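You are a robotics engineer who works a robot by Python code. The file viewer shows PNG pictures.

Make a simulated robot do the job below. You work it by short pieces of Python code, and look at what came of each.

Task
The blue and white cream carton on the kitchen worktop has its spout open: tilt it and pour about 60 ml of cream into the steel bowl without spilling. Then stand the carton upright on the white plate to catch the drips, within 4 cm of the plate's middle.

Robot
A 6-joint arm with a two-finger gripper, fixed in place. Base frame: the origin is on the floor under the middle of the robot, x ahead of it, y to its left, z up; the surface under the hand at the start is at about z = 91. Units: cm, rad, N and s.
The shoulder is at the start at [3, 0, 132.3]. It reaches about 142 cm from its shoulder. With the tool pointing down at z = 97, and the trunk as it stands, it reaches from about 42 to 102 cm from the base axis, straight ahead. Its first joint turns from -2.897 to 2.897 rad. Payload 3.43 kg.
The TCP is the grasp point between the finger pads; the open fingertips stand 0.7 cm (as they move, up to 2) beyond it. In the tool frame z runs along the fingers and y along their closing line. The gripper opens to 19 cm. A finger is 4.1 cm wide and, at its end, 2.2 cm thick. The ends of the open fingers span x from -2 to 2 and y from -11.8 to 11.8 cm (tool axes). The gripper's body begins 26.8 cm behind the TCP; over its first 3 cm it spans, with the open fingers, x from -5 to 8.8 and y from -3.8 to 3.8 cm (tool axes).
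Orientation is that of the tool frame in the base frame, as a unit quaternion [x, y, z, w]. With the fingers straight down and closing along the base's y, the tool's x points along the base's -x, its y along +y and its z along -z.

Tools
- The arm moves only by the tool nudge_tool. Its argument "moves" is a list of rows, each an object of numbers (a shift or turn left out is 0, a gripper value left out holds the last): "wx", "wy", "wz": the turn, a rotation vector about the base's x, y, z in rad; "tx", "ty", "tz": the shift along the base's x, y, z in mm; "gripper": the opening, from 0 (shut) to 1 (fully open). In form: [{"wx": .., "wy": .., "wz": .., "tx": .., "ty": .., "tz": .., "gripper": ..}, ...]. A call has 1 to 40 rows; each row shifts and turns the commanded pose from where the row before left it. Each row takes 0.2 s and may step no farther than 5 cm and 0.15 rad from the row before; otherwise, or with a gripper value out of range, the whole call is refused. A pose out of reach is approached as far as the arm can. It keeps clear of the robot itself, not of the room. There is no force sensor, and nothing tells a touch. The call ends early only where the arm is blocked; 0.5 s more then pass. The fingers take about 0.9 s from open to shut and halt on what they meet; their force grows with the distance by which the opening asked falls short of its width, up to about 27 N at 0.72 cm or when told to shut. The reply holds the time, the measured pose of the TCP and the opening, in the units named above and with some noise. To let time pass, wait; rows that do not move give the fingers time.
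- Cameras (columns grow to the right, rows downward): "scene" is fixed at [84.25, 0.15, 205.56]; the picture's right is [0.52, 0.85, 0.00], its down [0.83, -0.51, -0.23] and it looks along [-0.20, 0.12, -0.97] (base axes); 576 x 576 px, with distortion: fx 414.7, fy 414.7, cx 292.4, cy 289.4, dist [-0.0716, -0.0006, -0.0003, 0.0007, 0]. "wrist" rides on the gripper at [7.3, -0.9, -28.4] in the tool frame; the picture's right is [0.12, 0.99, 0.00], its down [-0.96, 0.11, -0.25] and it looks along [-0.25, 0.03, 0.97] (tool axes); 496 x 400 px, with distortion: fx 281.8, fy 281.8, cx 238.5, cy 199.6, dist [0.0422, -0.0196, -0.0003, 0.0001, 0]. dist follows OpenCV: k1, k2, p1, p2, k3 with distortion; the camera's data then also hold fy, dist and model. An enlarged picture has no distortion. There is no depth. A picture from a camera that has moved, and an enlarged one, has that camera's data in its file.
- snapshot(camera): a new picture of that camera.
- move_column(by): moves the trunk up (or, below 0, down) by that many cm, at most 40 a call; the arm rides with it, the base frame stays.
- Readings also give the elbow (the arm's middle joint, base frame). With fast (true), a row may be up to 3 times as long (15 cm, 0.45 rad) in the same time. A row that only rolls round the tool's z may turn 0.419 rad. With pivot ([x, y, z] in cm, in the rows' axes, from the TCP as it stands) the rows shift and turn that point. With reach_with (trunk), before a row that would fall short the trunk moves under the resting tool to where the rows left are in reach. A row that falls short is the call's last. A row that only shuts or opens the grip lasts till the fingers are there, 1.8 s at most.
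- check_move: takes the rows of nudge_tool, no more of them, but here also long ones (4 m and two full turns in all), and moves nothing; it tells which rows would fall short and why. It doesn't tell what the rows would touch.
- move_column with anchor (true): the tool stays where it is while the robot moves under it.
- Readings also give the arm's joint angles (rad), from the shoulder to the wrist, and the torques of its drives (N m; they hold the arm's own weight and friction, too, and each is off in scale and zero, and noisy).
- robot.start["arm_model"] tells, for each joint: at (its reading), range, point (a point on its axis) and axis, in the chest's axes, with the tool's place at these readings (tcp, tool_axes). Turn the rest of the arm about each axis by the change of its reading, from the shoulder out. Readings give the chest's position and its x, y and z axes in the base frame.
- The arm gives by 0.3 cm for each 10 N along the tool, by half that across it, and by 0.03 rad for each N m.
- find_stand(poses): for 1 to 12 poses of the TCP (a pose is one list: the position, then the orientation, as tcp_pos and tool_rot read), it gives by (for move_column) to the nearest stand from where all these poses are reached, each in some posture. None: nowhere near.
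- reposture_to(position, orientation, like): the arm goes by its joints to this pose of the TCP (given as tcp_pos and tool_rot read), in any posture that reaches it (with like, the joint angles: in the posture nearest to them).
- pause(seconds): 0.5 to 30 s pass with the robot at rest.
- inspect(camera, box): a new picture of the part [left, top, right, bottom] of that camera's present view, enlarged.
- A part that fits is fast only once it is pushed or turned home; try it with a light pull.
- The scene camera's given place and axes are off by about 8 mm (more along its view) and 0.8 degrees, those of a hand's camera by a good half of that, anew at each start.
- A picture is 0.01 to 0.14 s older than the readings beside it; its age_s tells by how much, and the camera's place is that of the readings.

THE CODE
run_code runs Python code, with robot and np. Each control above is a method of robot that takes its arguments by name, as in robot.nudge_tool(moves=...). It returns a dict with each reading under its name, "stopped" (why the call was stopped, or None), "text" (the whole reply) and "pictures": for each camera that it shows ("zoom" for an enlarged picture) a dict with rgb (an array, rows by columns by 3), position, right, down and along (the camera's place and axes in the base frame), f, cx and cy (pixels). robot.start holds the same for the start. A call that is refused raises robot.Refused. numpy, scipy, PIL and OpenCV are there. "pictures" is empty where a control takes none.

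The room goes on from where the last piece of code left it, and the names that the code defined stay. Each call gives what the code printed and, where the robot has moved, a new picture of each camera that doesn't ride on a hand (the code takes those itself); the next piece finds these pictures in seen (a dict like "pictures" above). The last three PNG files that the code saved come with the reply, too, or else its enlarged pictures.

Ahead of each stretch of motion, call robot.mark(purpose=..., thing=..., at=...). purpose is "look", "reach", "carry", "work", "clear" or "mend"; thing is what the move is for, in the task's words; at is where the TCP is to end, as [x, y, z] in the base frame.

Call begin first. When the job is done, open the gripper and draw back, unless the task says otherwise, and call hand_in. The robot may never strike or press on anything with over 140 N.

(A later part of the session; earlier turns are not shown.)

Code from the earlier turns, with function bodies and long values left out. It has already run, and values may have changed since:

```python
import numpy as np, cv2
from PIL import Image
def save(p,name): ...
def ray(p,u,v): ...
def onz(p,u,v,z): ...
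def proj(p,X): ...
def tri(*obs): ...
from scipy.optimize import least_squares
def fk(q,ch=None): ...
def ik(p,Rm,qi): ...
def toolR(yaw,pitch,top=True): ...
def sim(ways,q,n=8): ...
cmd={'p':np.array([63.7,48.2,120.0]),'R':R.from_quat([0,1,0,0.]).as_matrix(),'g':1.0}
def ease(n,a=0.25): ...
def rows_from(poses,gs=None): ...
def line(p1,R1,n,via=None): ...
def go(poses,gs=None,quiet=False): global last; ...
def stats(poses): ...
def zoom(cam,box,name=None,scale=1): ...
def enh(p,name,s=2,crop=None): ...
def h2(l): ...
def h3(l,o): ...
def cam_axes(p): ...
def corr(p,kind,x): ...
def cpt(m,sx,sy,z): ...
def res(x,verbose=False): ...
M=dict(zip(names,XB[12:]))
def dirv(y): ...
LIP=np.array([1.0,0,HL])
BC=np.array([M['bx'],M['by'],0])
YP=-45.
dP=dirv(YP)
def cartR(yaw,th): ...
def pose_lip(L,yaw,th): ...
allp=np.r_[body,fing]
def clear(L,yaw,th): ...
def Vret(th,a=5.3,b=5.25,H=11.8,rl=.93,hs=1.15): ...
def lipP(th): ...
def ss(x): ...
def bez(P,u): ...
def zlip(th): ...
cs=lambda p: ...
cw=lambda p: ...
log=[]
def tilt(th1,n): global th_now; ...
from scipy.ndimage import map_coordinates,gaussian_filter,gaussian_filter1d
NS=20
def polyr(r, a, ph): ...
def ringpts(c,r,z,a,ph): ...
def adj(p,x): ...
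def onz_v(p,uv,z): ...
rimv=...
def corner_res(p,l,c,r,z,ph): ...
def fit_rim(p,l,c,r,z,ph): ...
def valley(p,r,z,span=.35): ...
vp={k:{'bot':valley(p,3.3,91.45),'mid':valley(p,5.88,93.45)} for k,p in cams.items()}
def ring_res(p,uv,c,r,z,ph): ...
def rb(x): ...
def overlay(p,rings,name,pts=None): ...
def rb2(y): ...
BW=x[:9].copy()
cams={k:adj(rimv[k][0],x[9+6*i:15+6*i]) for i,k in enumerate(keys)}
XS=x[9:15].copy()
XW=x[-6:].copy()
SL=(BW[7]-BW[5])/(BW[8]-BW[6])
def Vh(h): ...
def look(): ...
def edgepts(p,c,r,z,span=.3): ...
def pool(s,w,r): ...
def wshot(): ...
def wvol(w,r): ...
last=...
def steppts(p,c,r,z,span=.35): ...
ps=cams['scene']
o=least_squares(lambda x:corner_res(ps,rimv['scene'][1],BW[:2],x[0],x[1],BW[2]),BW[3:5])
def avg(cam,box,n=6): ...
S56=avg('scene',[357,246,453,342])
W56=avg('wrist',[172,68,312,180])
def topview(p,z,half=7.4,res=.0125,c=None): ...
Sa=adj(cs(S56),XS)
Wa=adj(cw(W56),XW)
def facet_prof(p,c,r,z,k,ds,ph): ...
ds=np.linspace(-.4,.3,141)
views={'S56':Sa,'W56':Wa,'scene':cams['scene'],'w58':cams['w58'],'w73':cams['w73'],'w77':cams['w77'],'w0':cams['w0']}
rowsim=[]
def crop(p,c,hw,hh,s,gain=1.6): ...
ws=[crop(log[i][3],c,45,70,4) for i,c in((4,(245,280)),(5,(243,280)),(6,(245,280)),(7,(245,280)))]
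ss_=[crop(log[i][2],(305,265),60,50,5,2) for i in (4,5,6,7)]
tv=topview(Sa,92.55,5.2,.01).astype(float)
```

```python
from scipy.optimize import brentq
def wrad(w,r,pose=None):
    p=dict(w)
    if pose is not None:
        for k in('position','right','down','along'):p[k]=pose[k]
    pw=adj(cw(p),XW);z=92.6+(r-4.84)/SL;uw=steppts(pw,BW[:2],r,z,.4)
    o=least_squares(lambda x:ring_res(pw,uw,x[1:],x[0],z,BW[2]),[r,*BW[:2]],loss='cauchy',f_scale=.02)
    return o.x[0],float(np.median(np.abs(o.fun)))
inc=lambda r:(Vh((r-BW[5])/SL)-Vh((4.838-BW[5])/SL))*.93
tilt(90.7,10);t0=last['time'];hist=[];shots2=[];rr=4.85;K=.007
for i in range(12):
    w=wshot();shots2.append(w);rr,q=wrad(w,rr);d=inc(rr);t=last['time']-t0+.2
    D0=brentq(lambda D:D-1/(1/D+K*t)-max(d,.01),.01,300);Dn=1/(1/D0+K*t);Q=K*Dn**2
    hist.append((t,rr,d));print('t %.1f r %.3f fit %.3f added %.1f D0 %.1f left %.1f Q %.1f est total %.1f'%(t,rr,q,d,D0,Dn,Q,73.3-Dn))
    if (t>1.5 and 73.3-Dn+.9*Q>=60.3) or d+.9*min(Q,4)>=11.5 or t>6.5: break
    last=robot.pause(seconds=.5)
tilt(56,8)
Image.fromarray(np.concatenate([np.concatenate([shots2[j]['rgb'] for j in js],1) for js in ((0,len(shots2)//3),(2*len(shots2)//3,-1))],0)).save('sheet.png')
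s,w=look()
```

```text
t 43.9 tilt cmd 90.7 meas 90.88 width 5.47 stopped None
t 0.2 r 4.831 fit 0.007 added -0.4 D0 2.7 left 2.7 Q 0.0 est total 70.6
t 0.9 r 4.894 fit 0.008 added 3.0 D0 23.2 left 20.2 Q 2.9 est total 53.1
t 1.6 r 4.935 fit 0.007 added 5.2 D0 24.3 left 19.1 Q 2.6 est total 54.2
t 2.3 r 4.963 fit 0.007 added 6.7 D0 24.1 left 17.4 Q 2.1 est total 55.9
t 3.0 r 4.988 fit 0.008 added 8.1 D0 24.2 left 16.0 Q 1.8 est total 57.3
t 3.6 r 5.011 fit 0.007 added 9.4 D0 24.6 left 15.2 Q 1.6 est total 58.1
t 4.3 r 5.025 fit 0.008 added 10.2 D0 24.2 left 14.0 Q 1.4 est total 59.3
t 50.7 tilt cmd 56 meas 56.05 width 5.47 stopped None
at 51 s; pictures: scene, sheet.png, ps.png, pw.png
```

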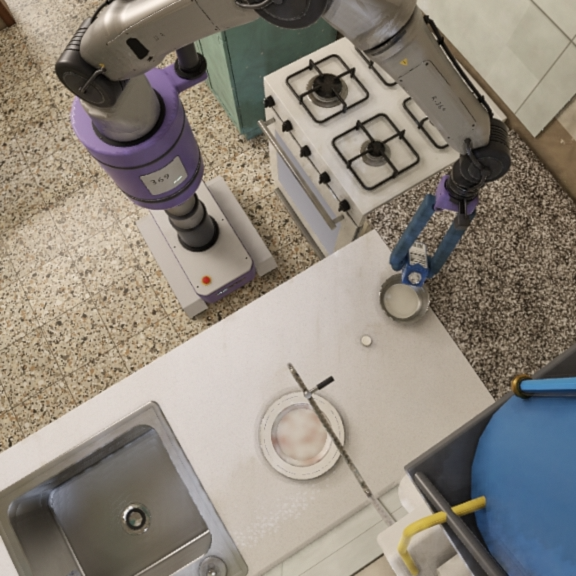

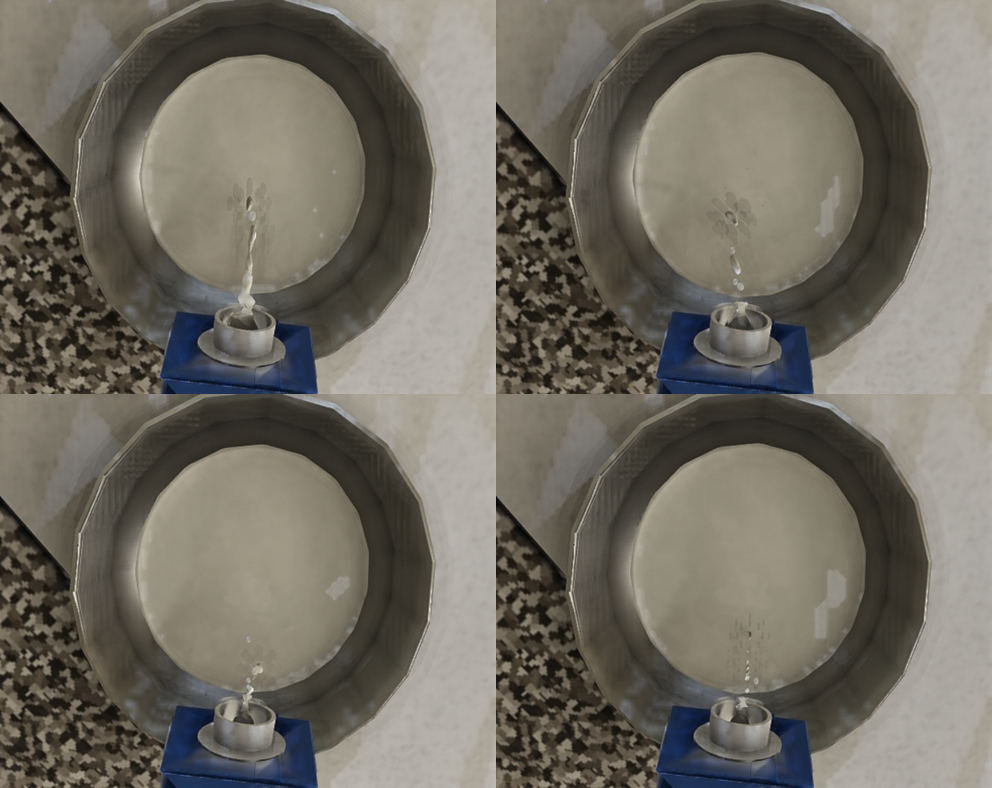

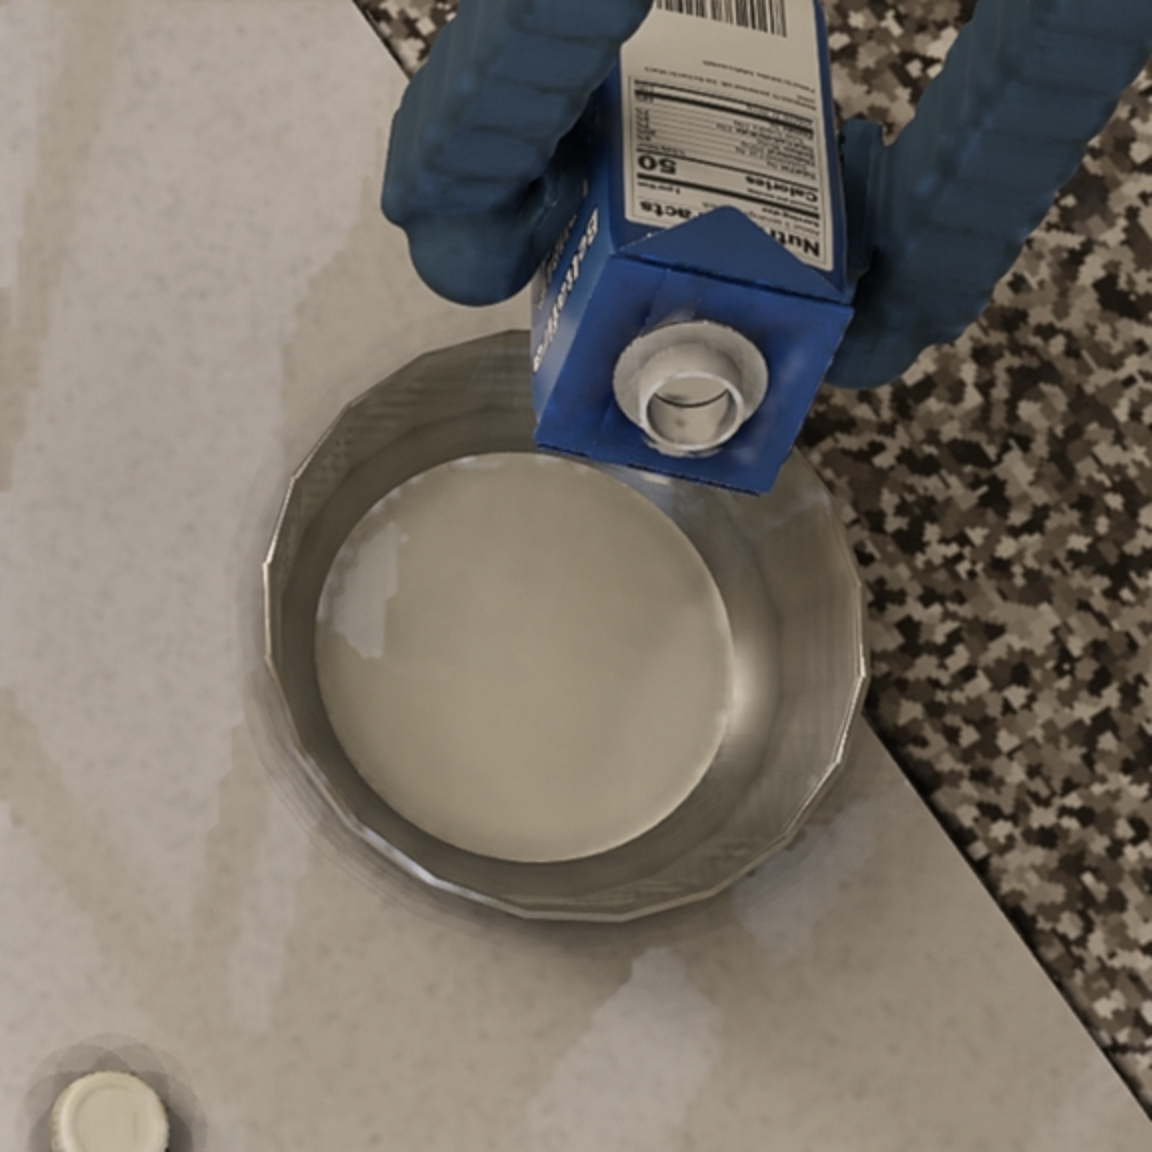

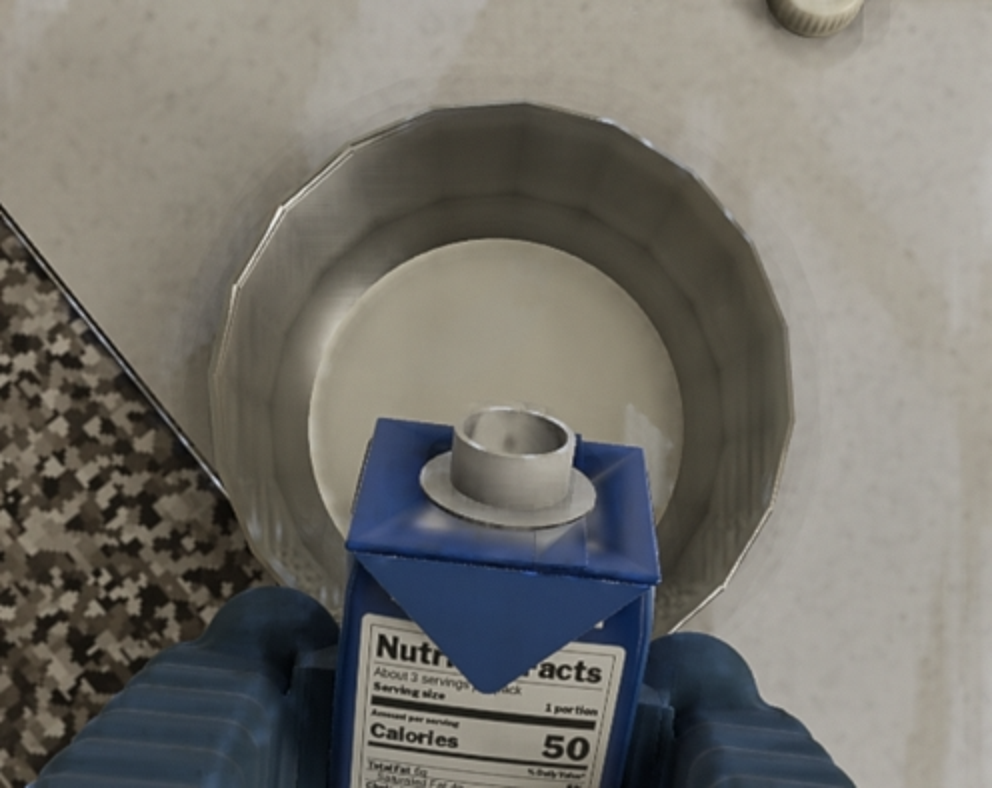

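```python
ps=adj(cs(s),XS);us=steppts(ps,BW[:2],4.95,92.6)
a=least_squares(lambda x:np.linalg.norm(onz_v(ps,us,x[1])[:,:2]-BW[:2],axis=1)-x[0],[4.9,92.6],loss='cauchy',f_scale=.02).x
print('pool edge r %.3f, height over the bottom %.2f'%(a[0],a[1]-BW[6]))
PC=np.array([M['px'],M['py'],0.])
Lp=PC+np.array([0.12,-0.1,M['well_z']-0.18-0.08])+cartR(YP,0)@LIP
La=lipP(56);Lm=BC-1.5*dP+np.array([0.3,-1.5,112.6])
from scipy.interpolate import PchipInterpolator
way=np.array([[*La,56],[*lipP(42),42],[*(lipP(30)+[0,0,.5]),30],[*Lm,14],[83.3,29,112.6,2],[88.5,17,111.6,0],[93.3,4.5,110.0,0],[Lp[0]-.45,Lp[1]+1.6,108.4,0],[Lp[0],Lp[1],106.3,0],[*Lp,0]])
dl=np.r_[0,np.cumsum(np.hypot(np.linalg.norm(np.diff(way[:,:3],axis=0),axis=1),np.diff(way[:,3])*.45)*np.array([1,1,1,1,1,1,1.1,1.8,3.]))]
F=PchipInterpolator(dl/dl[-1],way);poses=[];cl=[];cp=[]
for u in ease(36,.13):
    v=F(min(u,1));poses.append(pose_lip(v[:3],YP,v[3]));cl.append(clear(v[:3],YP,v[3]))
    X=(allp-LIP)@cartR(YP,v[3]).T+v[:3];rp=np.linalg.norm((X-PC)[:,:2],axis=1)
    cp.append((X[:,2]-np.interp(rp,[0,6.5,7.9,11,11.5,12.5],[91.68,91.68,92.8,93.4,93.4,91.3])).min())
print(np.array(cl));print(np.array(cp));print(stats(poses),poses[-1][0]);print(robot.check_move(moves=rows_from(poses))['text'])
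```

```text
pool edge r 4.943, height over the bottom 1.17
[2.04 2.07 2.11 2.14 2.06 1.98 2.21 2.62 3.12 3.82 4.05 3.9  3.1  3.12
 3.26 3.28 3.99 5.87 7.67 7.42 7.18 6.92 6.64 6.33 6.01 5.66 5.3  4.91
 4.43 3.7  2.5  1.54 0.9  0.47 0.24 0.17]
[ 4.26  4.33  4.5   4.81  5.33  6.15  7.15  7.67  7.95  8.17  8.18  8.13
  8.13  8.16  8.19  8.18  8.06  7.86  7.62  7.37  7.13  6.87  6.59  4.18
  3.86  3.51  3.19  3.28  4.    3.27  2.07  1.11  0.47  0.04 -0.19 -0.26]
(np.float64(28.78173743212007), np.float64(0.09939059742335558)) [95.59 -4.49 97.32]
every row is in reach
at 51 s; pictures: scene
```

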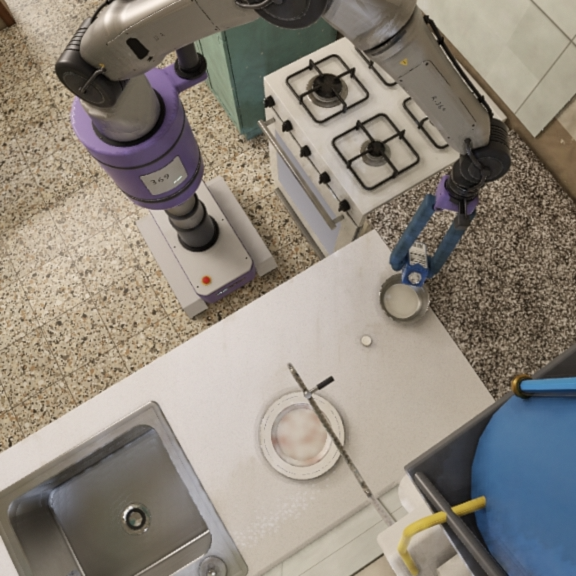

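```python
robot.mark(purpose='carry',thing='cream carton to the white plate',at=[float(v) for v in poses[-1][0]])
r=go(poses)
w3=robot.snapshot(camera='wrist')['pictures']['wrist']; Image.fromarray(w3['rgb']).resize((992,800),Image.LANCZOS).save('w3.png')
p1=zoom('wrist',[165,135,325,275],'p1.png',2); p2=zoom('scene',[254,386,350,482],'p2.png',2)
```

```text
time: 58.1
tcp_pos: [95.66, -4.42, 97.71]
tool_rot: [0.766, -0.318, 0.516, 0.213]
width: 5.47
joint angles: [-0.333, 1.108, 0.0, 1.759, -1.908, 1.08, -0.276]
joint torques: [-5.57, -54.23, -0.03, -8.36, -0.49, 0.09, 0.38]
elbow: [53.39, 17.52, 153.95]
joints allow a turn about the tool's z of: [3.142, -2.618]
trunk travel left (down, up): [-30.0, 14.0]
chest position: [0.17, 0.01, 132.18]
chest axes: [[1.0, 0.0, -0.0009], [0.0, 1.0, -0.0001], [0.0009, 0.0001, 1.0]]
stopped None pos err [0.07 0.07 0.39] rot err deg [ 0.16  0.   -0.02]
at 58 s; pictures: scene, w3.png, p1.png, p2.png
```

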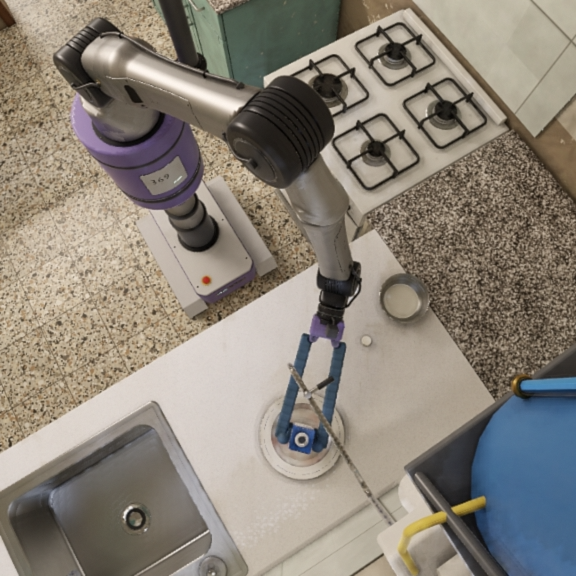

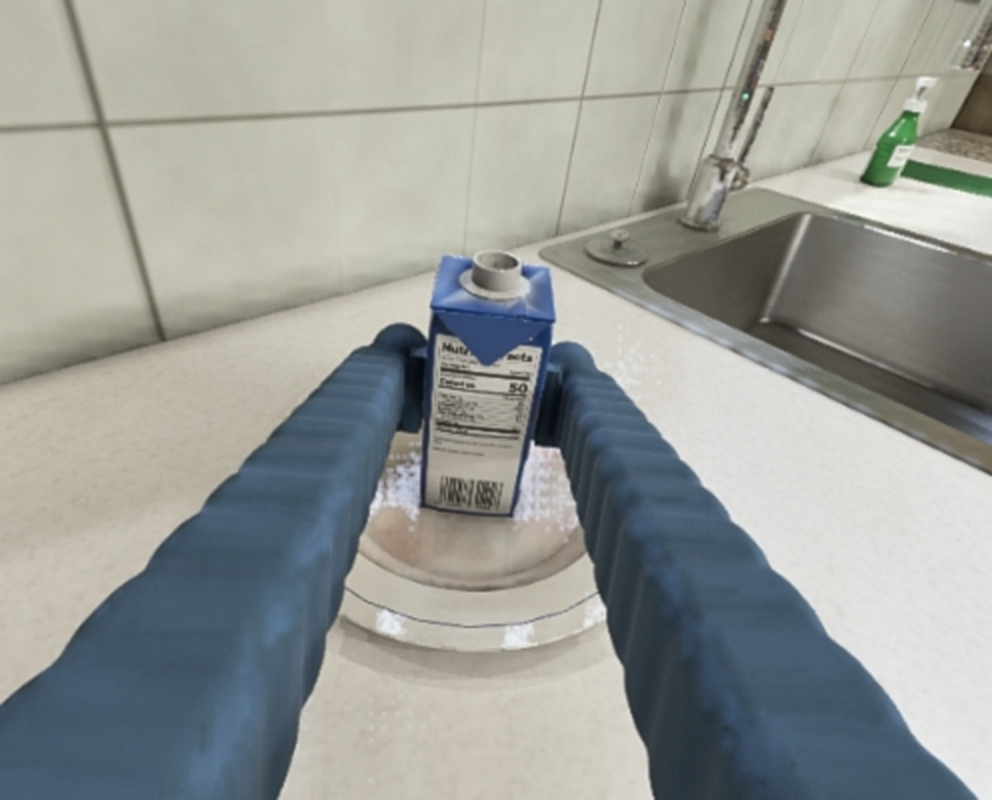

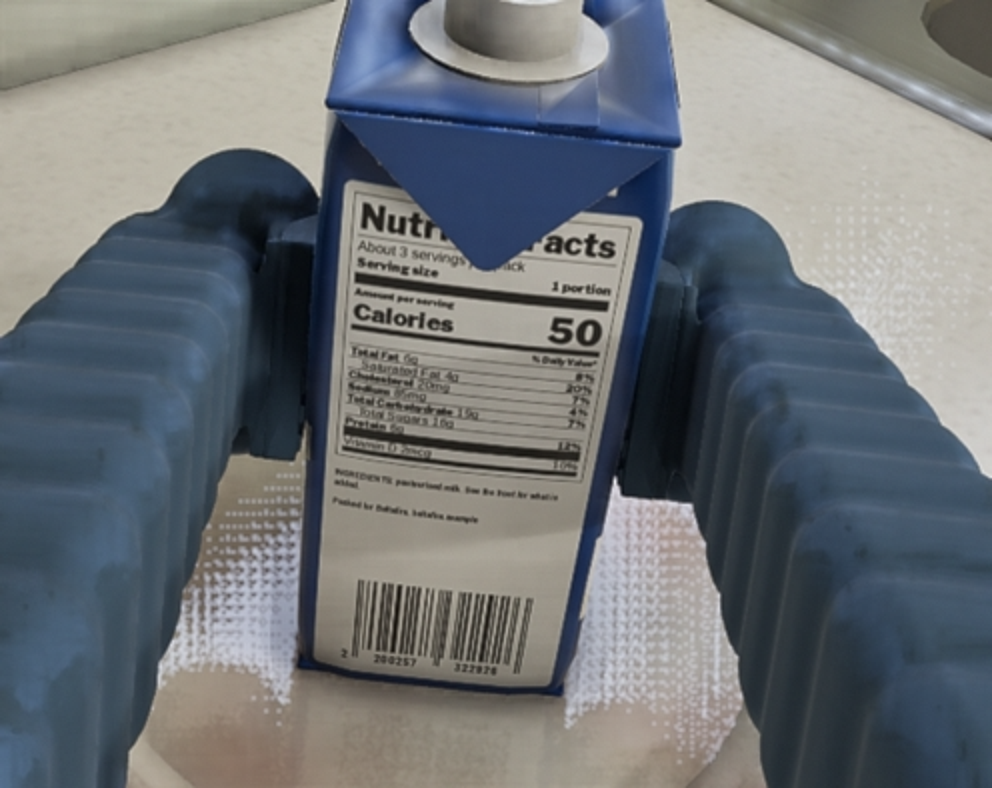

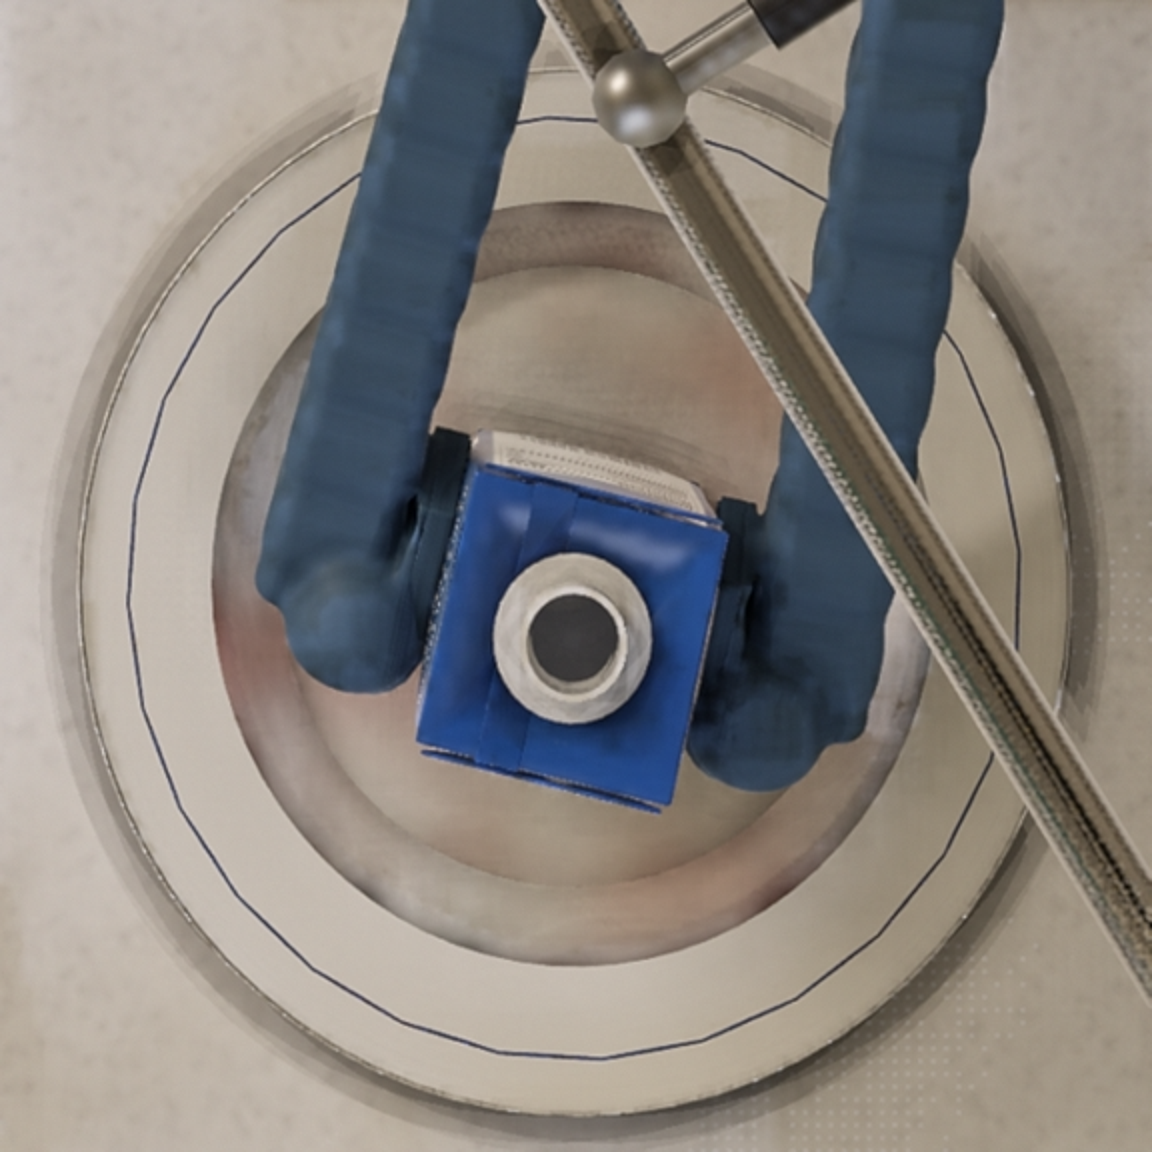

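```python
pb=cmd['p']-15*dP+np.array([0,0,7.])
robot.mark(purpose='clear',thing='cream carton',at=[float(v) for v in pb])
here=(cmd['p'].copy(),cmd['R'].copy())
poses=[here]+line(pb,cmd['R'],9)
gs=[9.5/19]+[10.5/19,11.5/19]+[None]*7
r=go(poses,gs)
w4=robot.snapshot(camera='wrist')['pictures']['wrist']; Image.fromarray(w4['rgb']).resize((992,800),Image.LANCZOS).save('w4.png')
f1=zoom('scene',[254,386,350,482],'f1.png',2); f2=zoom('scene',[240,225,450,435],'f2.png',2)
```

```text
time: 60.7
tcp_pos: [84.79, 6.04, 104.51]
tool_rot: [0.768, -0.316, 0.515, 0.212]
width: 11.44
joint angles: [-0.548, 0.962, 0.0, 1.944, -1.71, 1.138, -0.253]
joint torques: [-3.84, -50.26, 1.18, -9.13, -0.99, 1.76, 0.23]
elbow: [45.13, 25.7, 161.09]
joints allow a turn about the tool's z of: [3.142, -2.618]
trunk travel left (down, up): [-30.0, 14.0]
chest position: [0.16, 0.01, 132.17]
chest axes: [[1.0, 0.0, -0.0008], [0.0, 1.0, -0.0001], [0.0008, 0.0001, 1.0]]
stopped None pos err [-0.2  -0.07  0.19] rot err deg [0.21 0.22 0.26]
at 61 s; pictures: scene, w4.png, f1.png, f2.png
```

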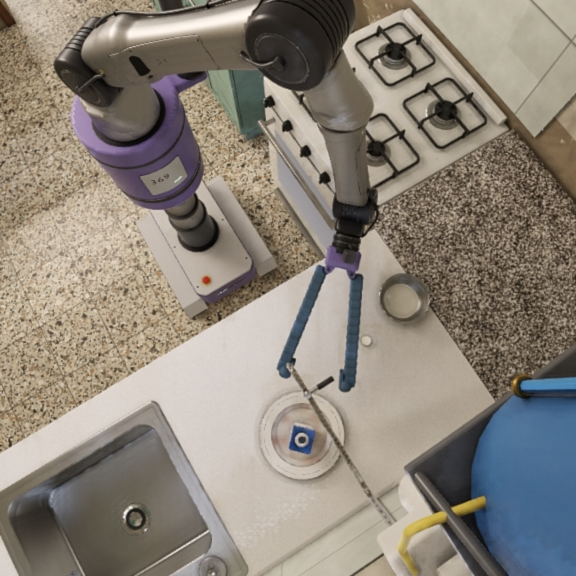

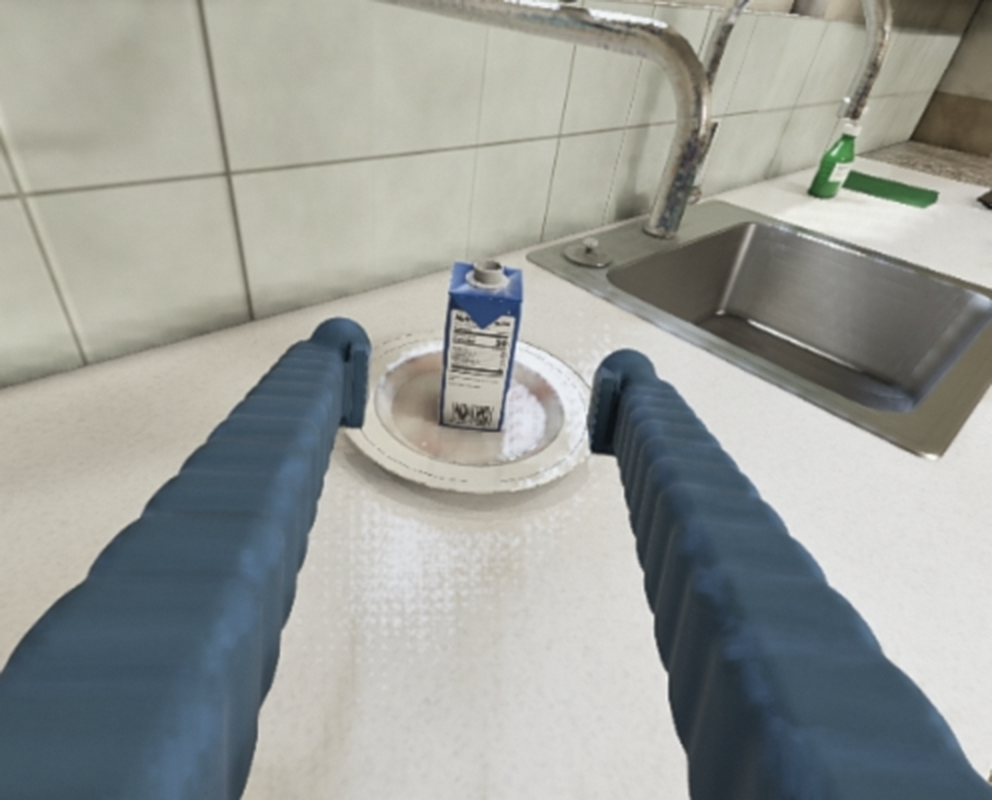

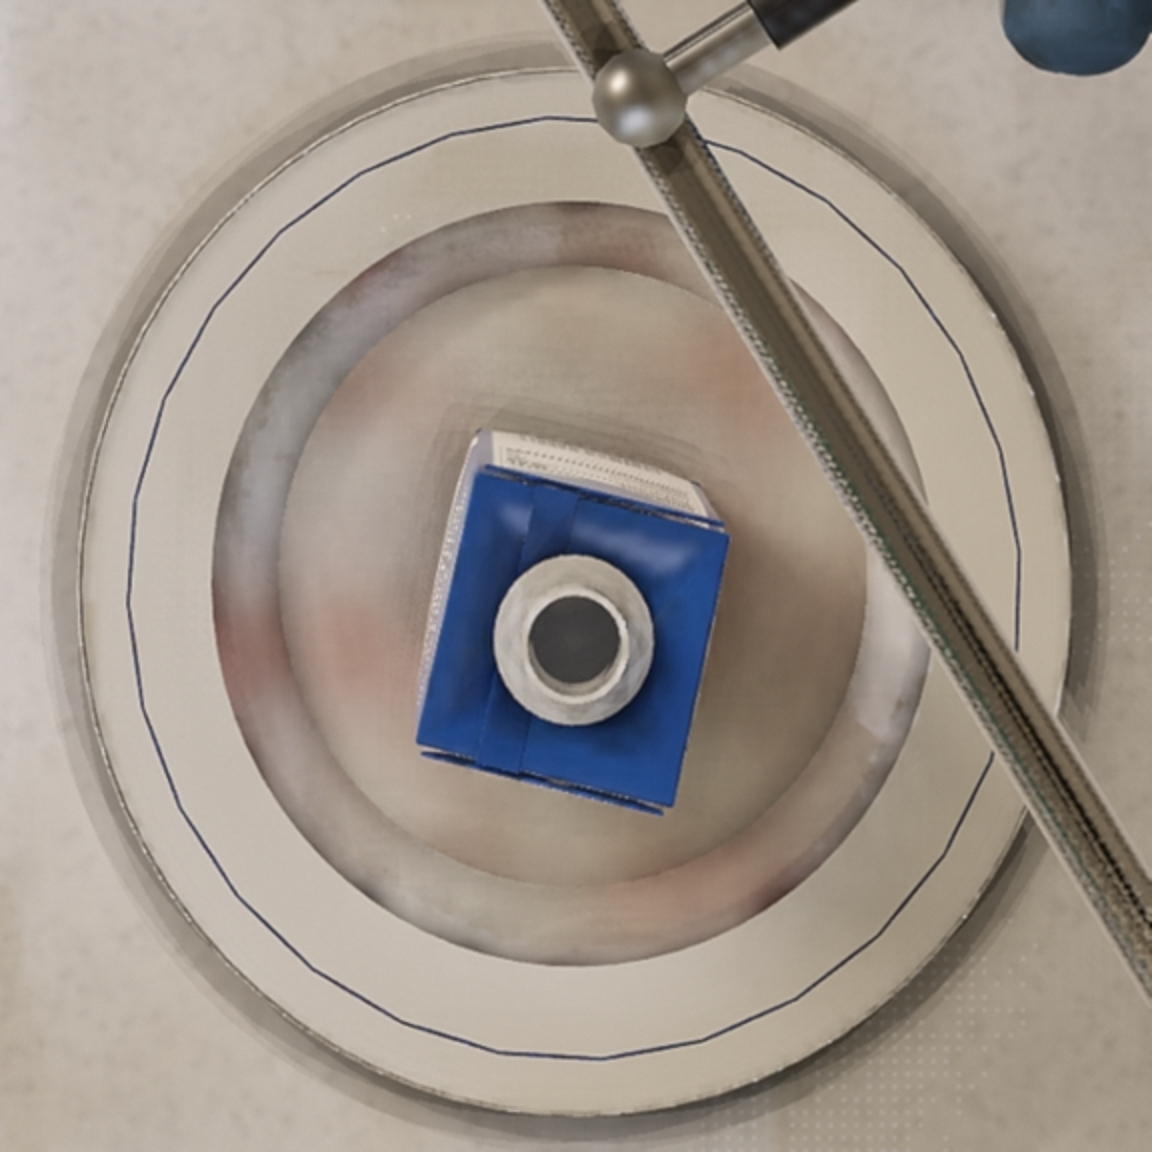

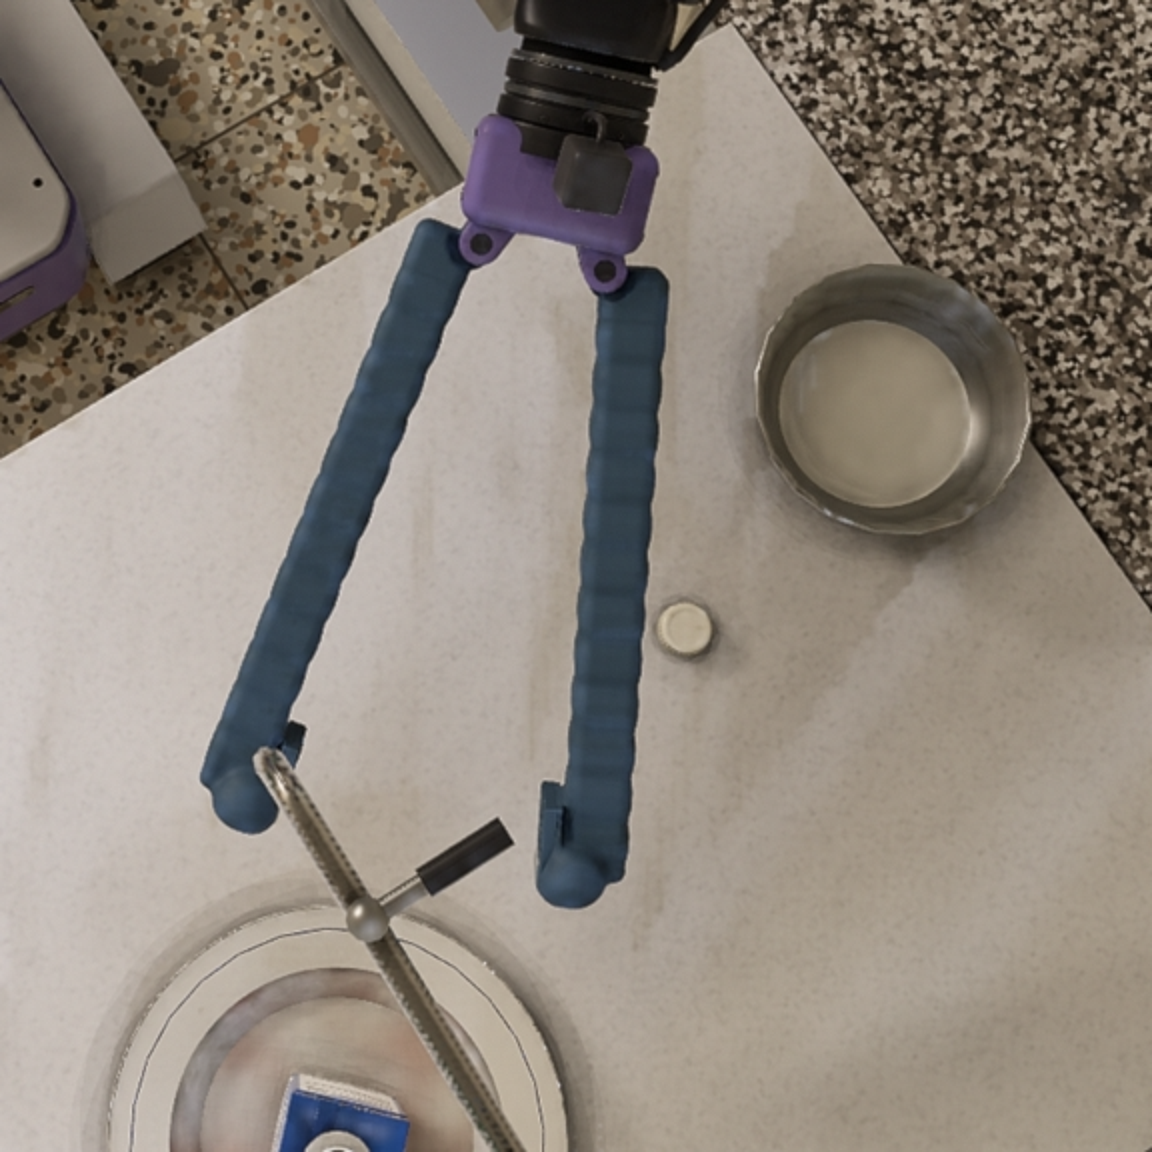

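```python
X,e=tri((cs(f1),288.5,322),(cw(w4),244,132.5));print('spout',X,e)
c=np.mean([onz(cs(f1),u/2,v/2,93.0) for u,v in[(128,603),(1019,553),(548,118),(601,1059)]],0);print('plate',c,'offset',np.linalg.norm((X-c)[:2]))
s=zoom('scene',[357,246,453,342],'fb.png',2);ps=adj(cs(s),XS);us=steppts(ps,BW[:2],4.95,92.6)
a=least_squares(lambda x:np.linalg.norm(onz_v(ps,us,x[1])[:,:2]-BW[:2],axis=1)-x[0],[4.9,92.6],loss='cauchy',f_scale=.02).x;h=a[1]-BW[6]
print('pool r %.2f h %.2f frustum %.1f ml'%(a[0],h,np.pi/3*h*(3.29**2+3.29*a[0]+a[0]**2)))
```

```text
spout [ 95.26  -4.33 104.91] [0.0, 0.0]
plate [95.36 -4.16 93.  ] offset 0.19357134286024177
pool r 4.93 h 1.15 frustum 61.8 ml
at 61 s; pictures: fb.png
```

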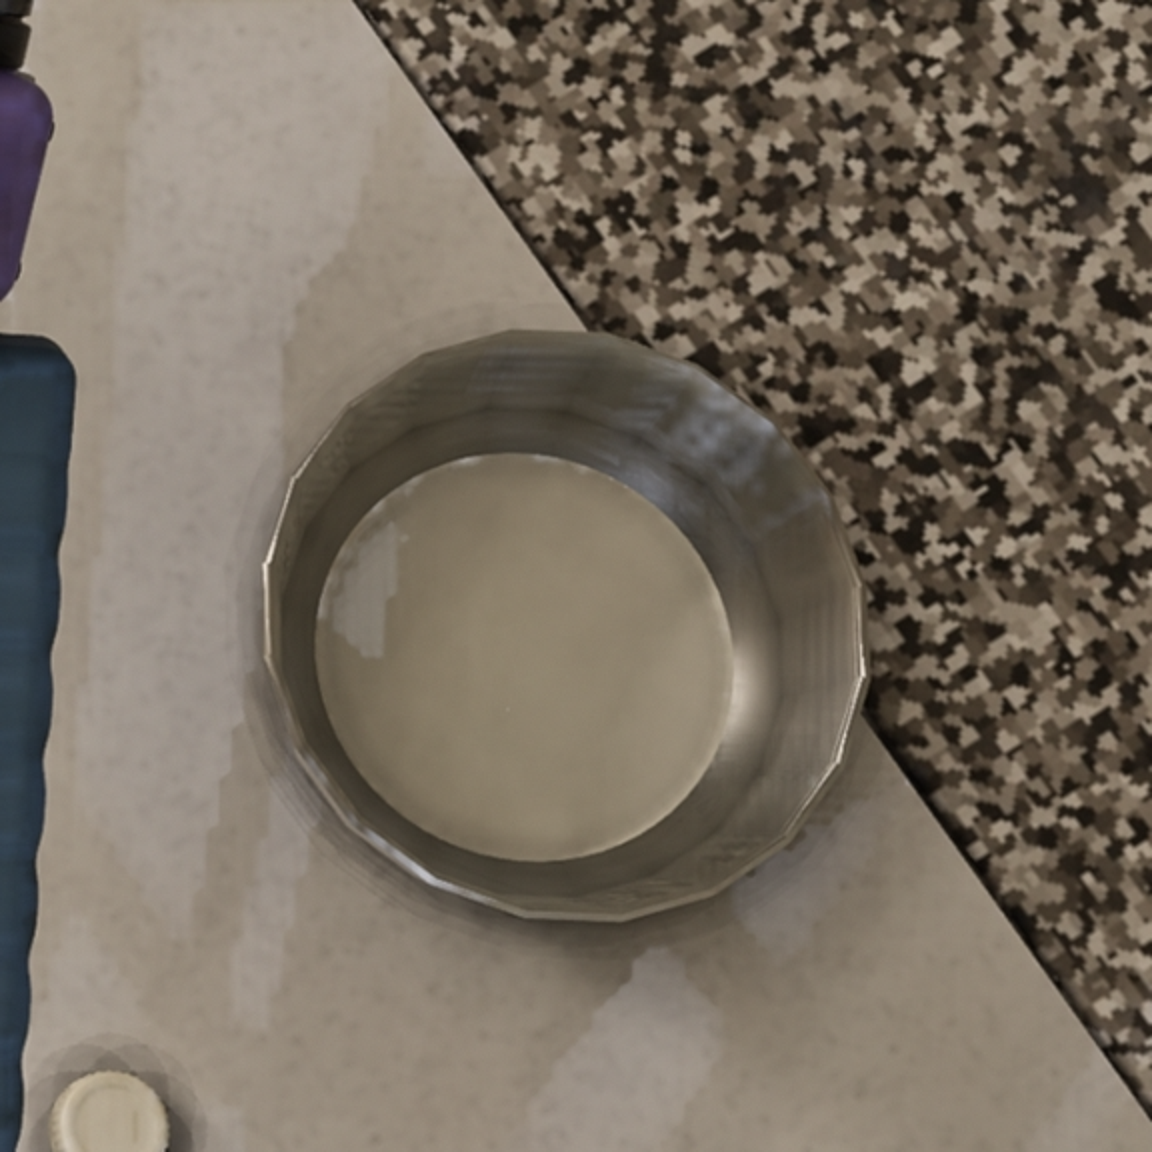

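Request:
hand_in()

```text
Handed in.
```

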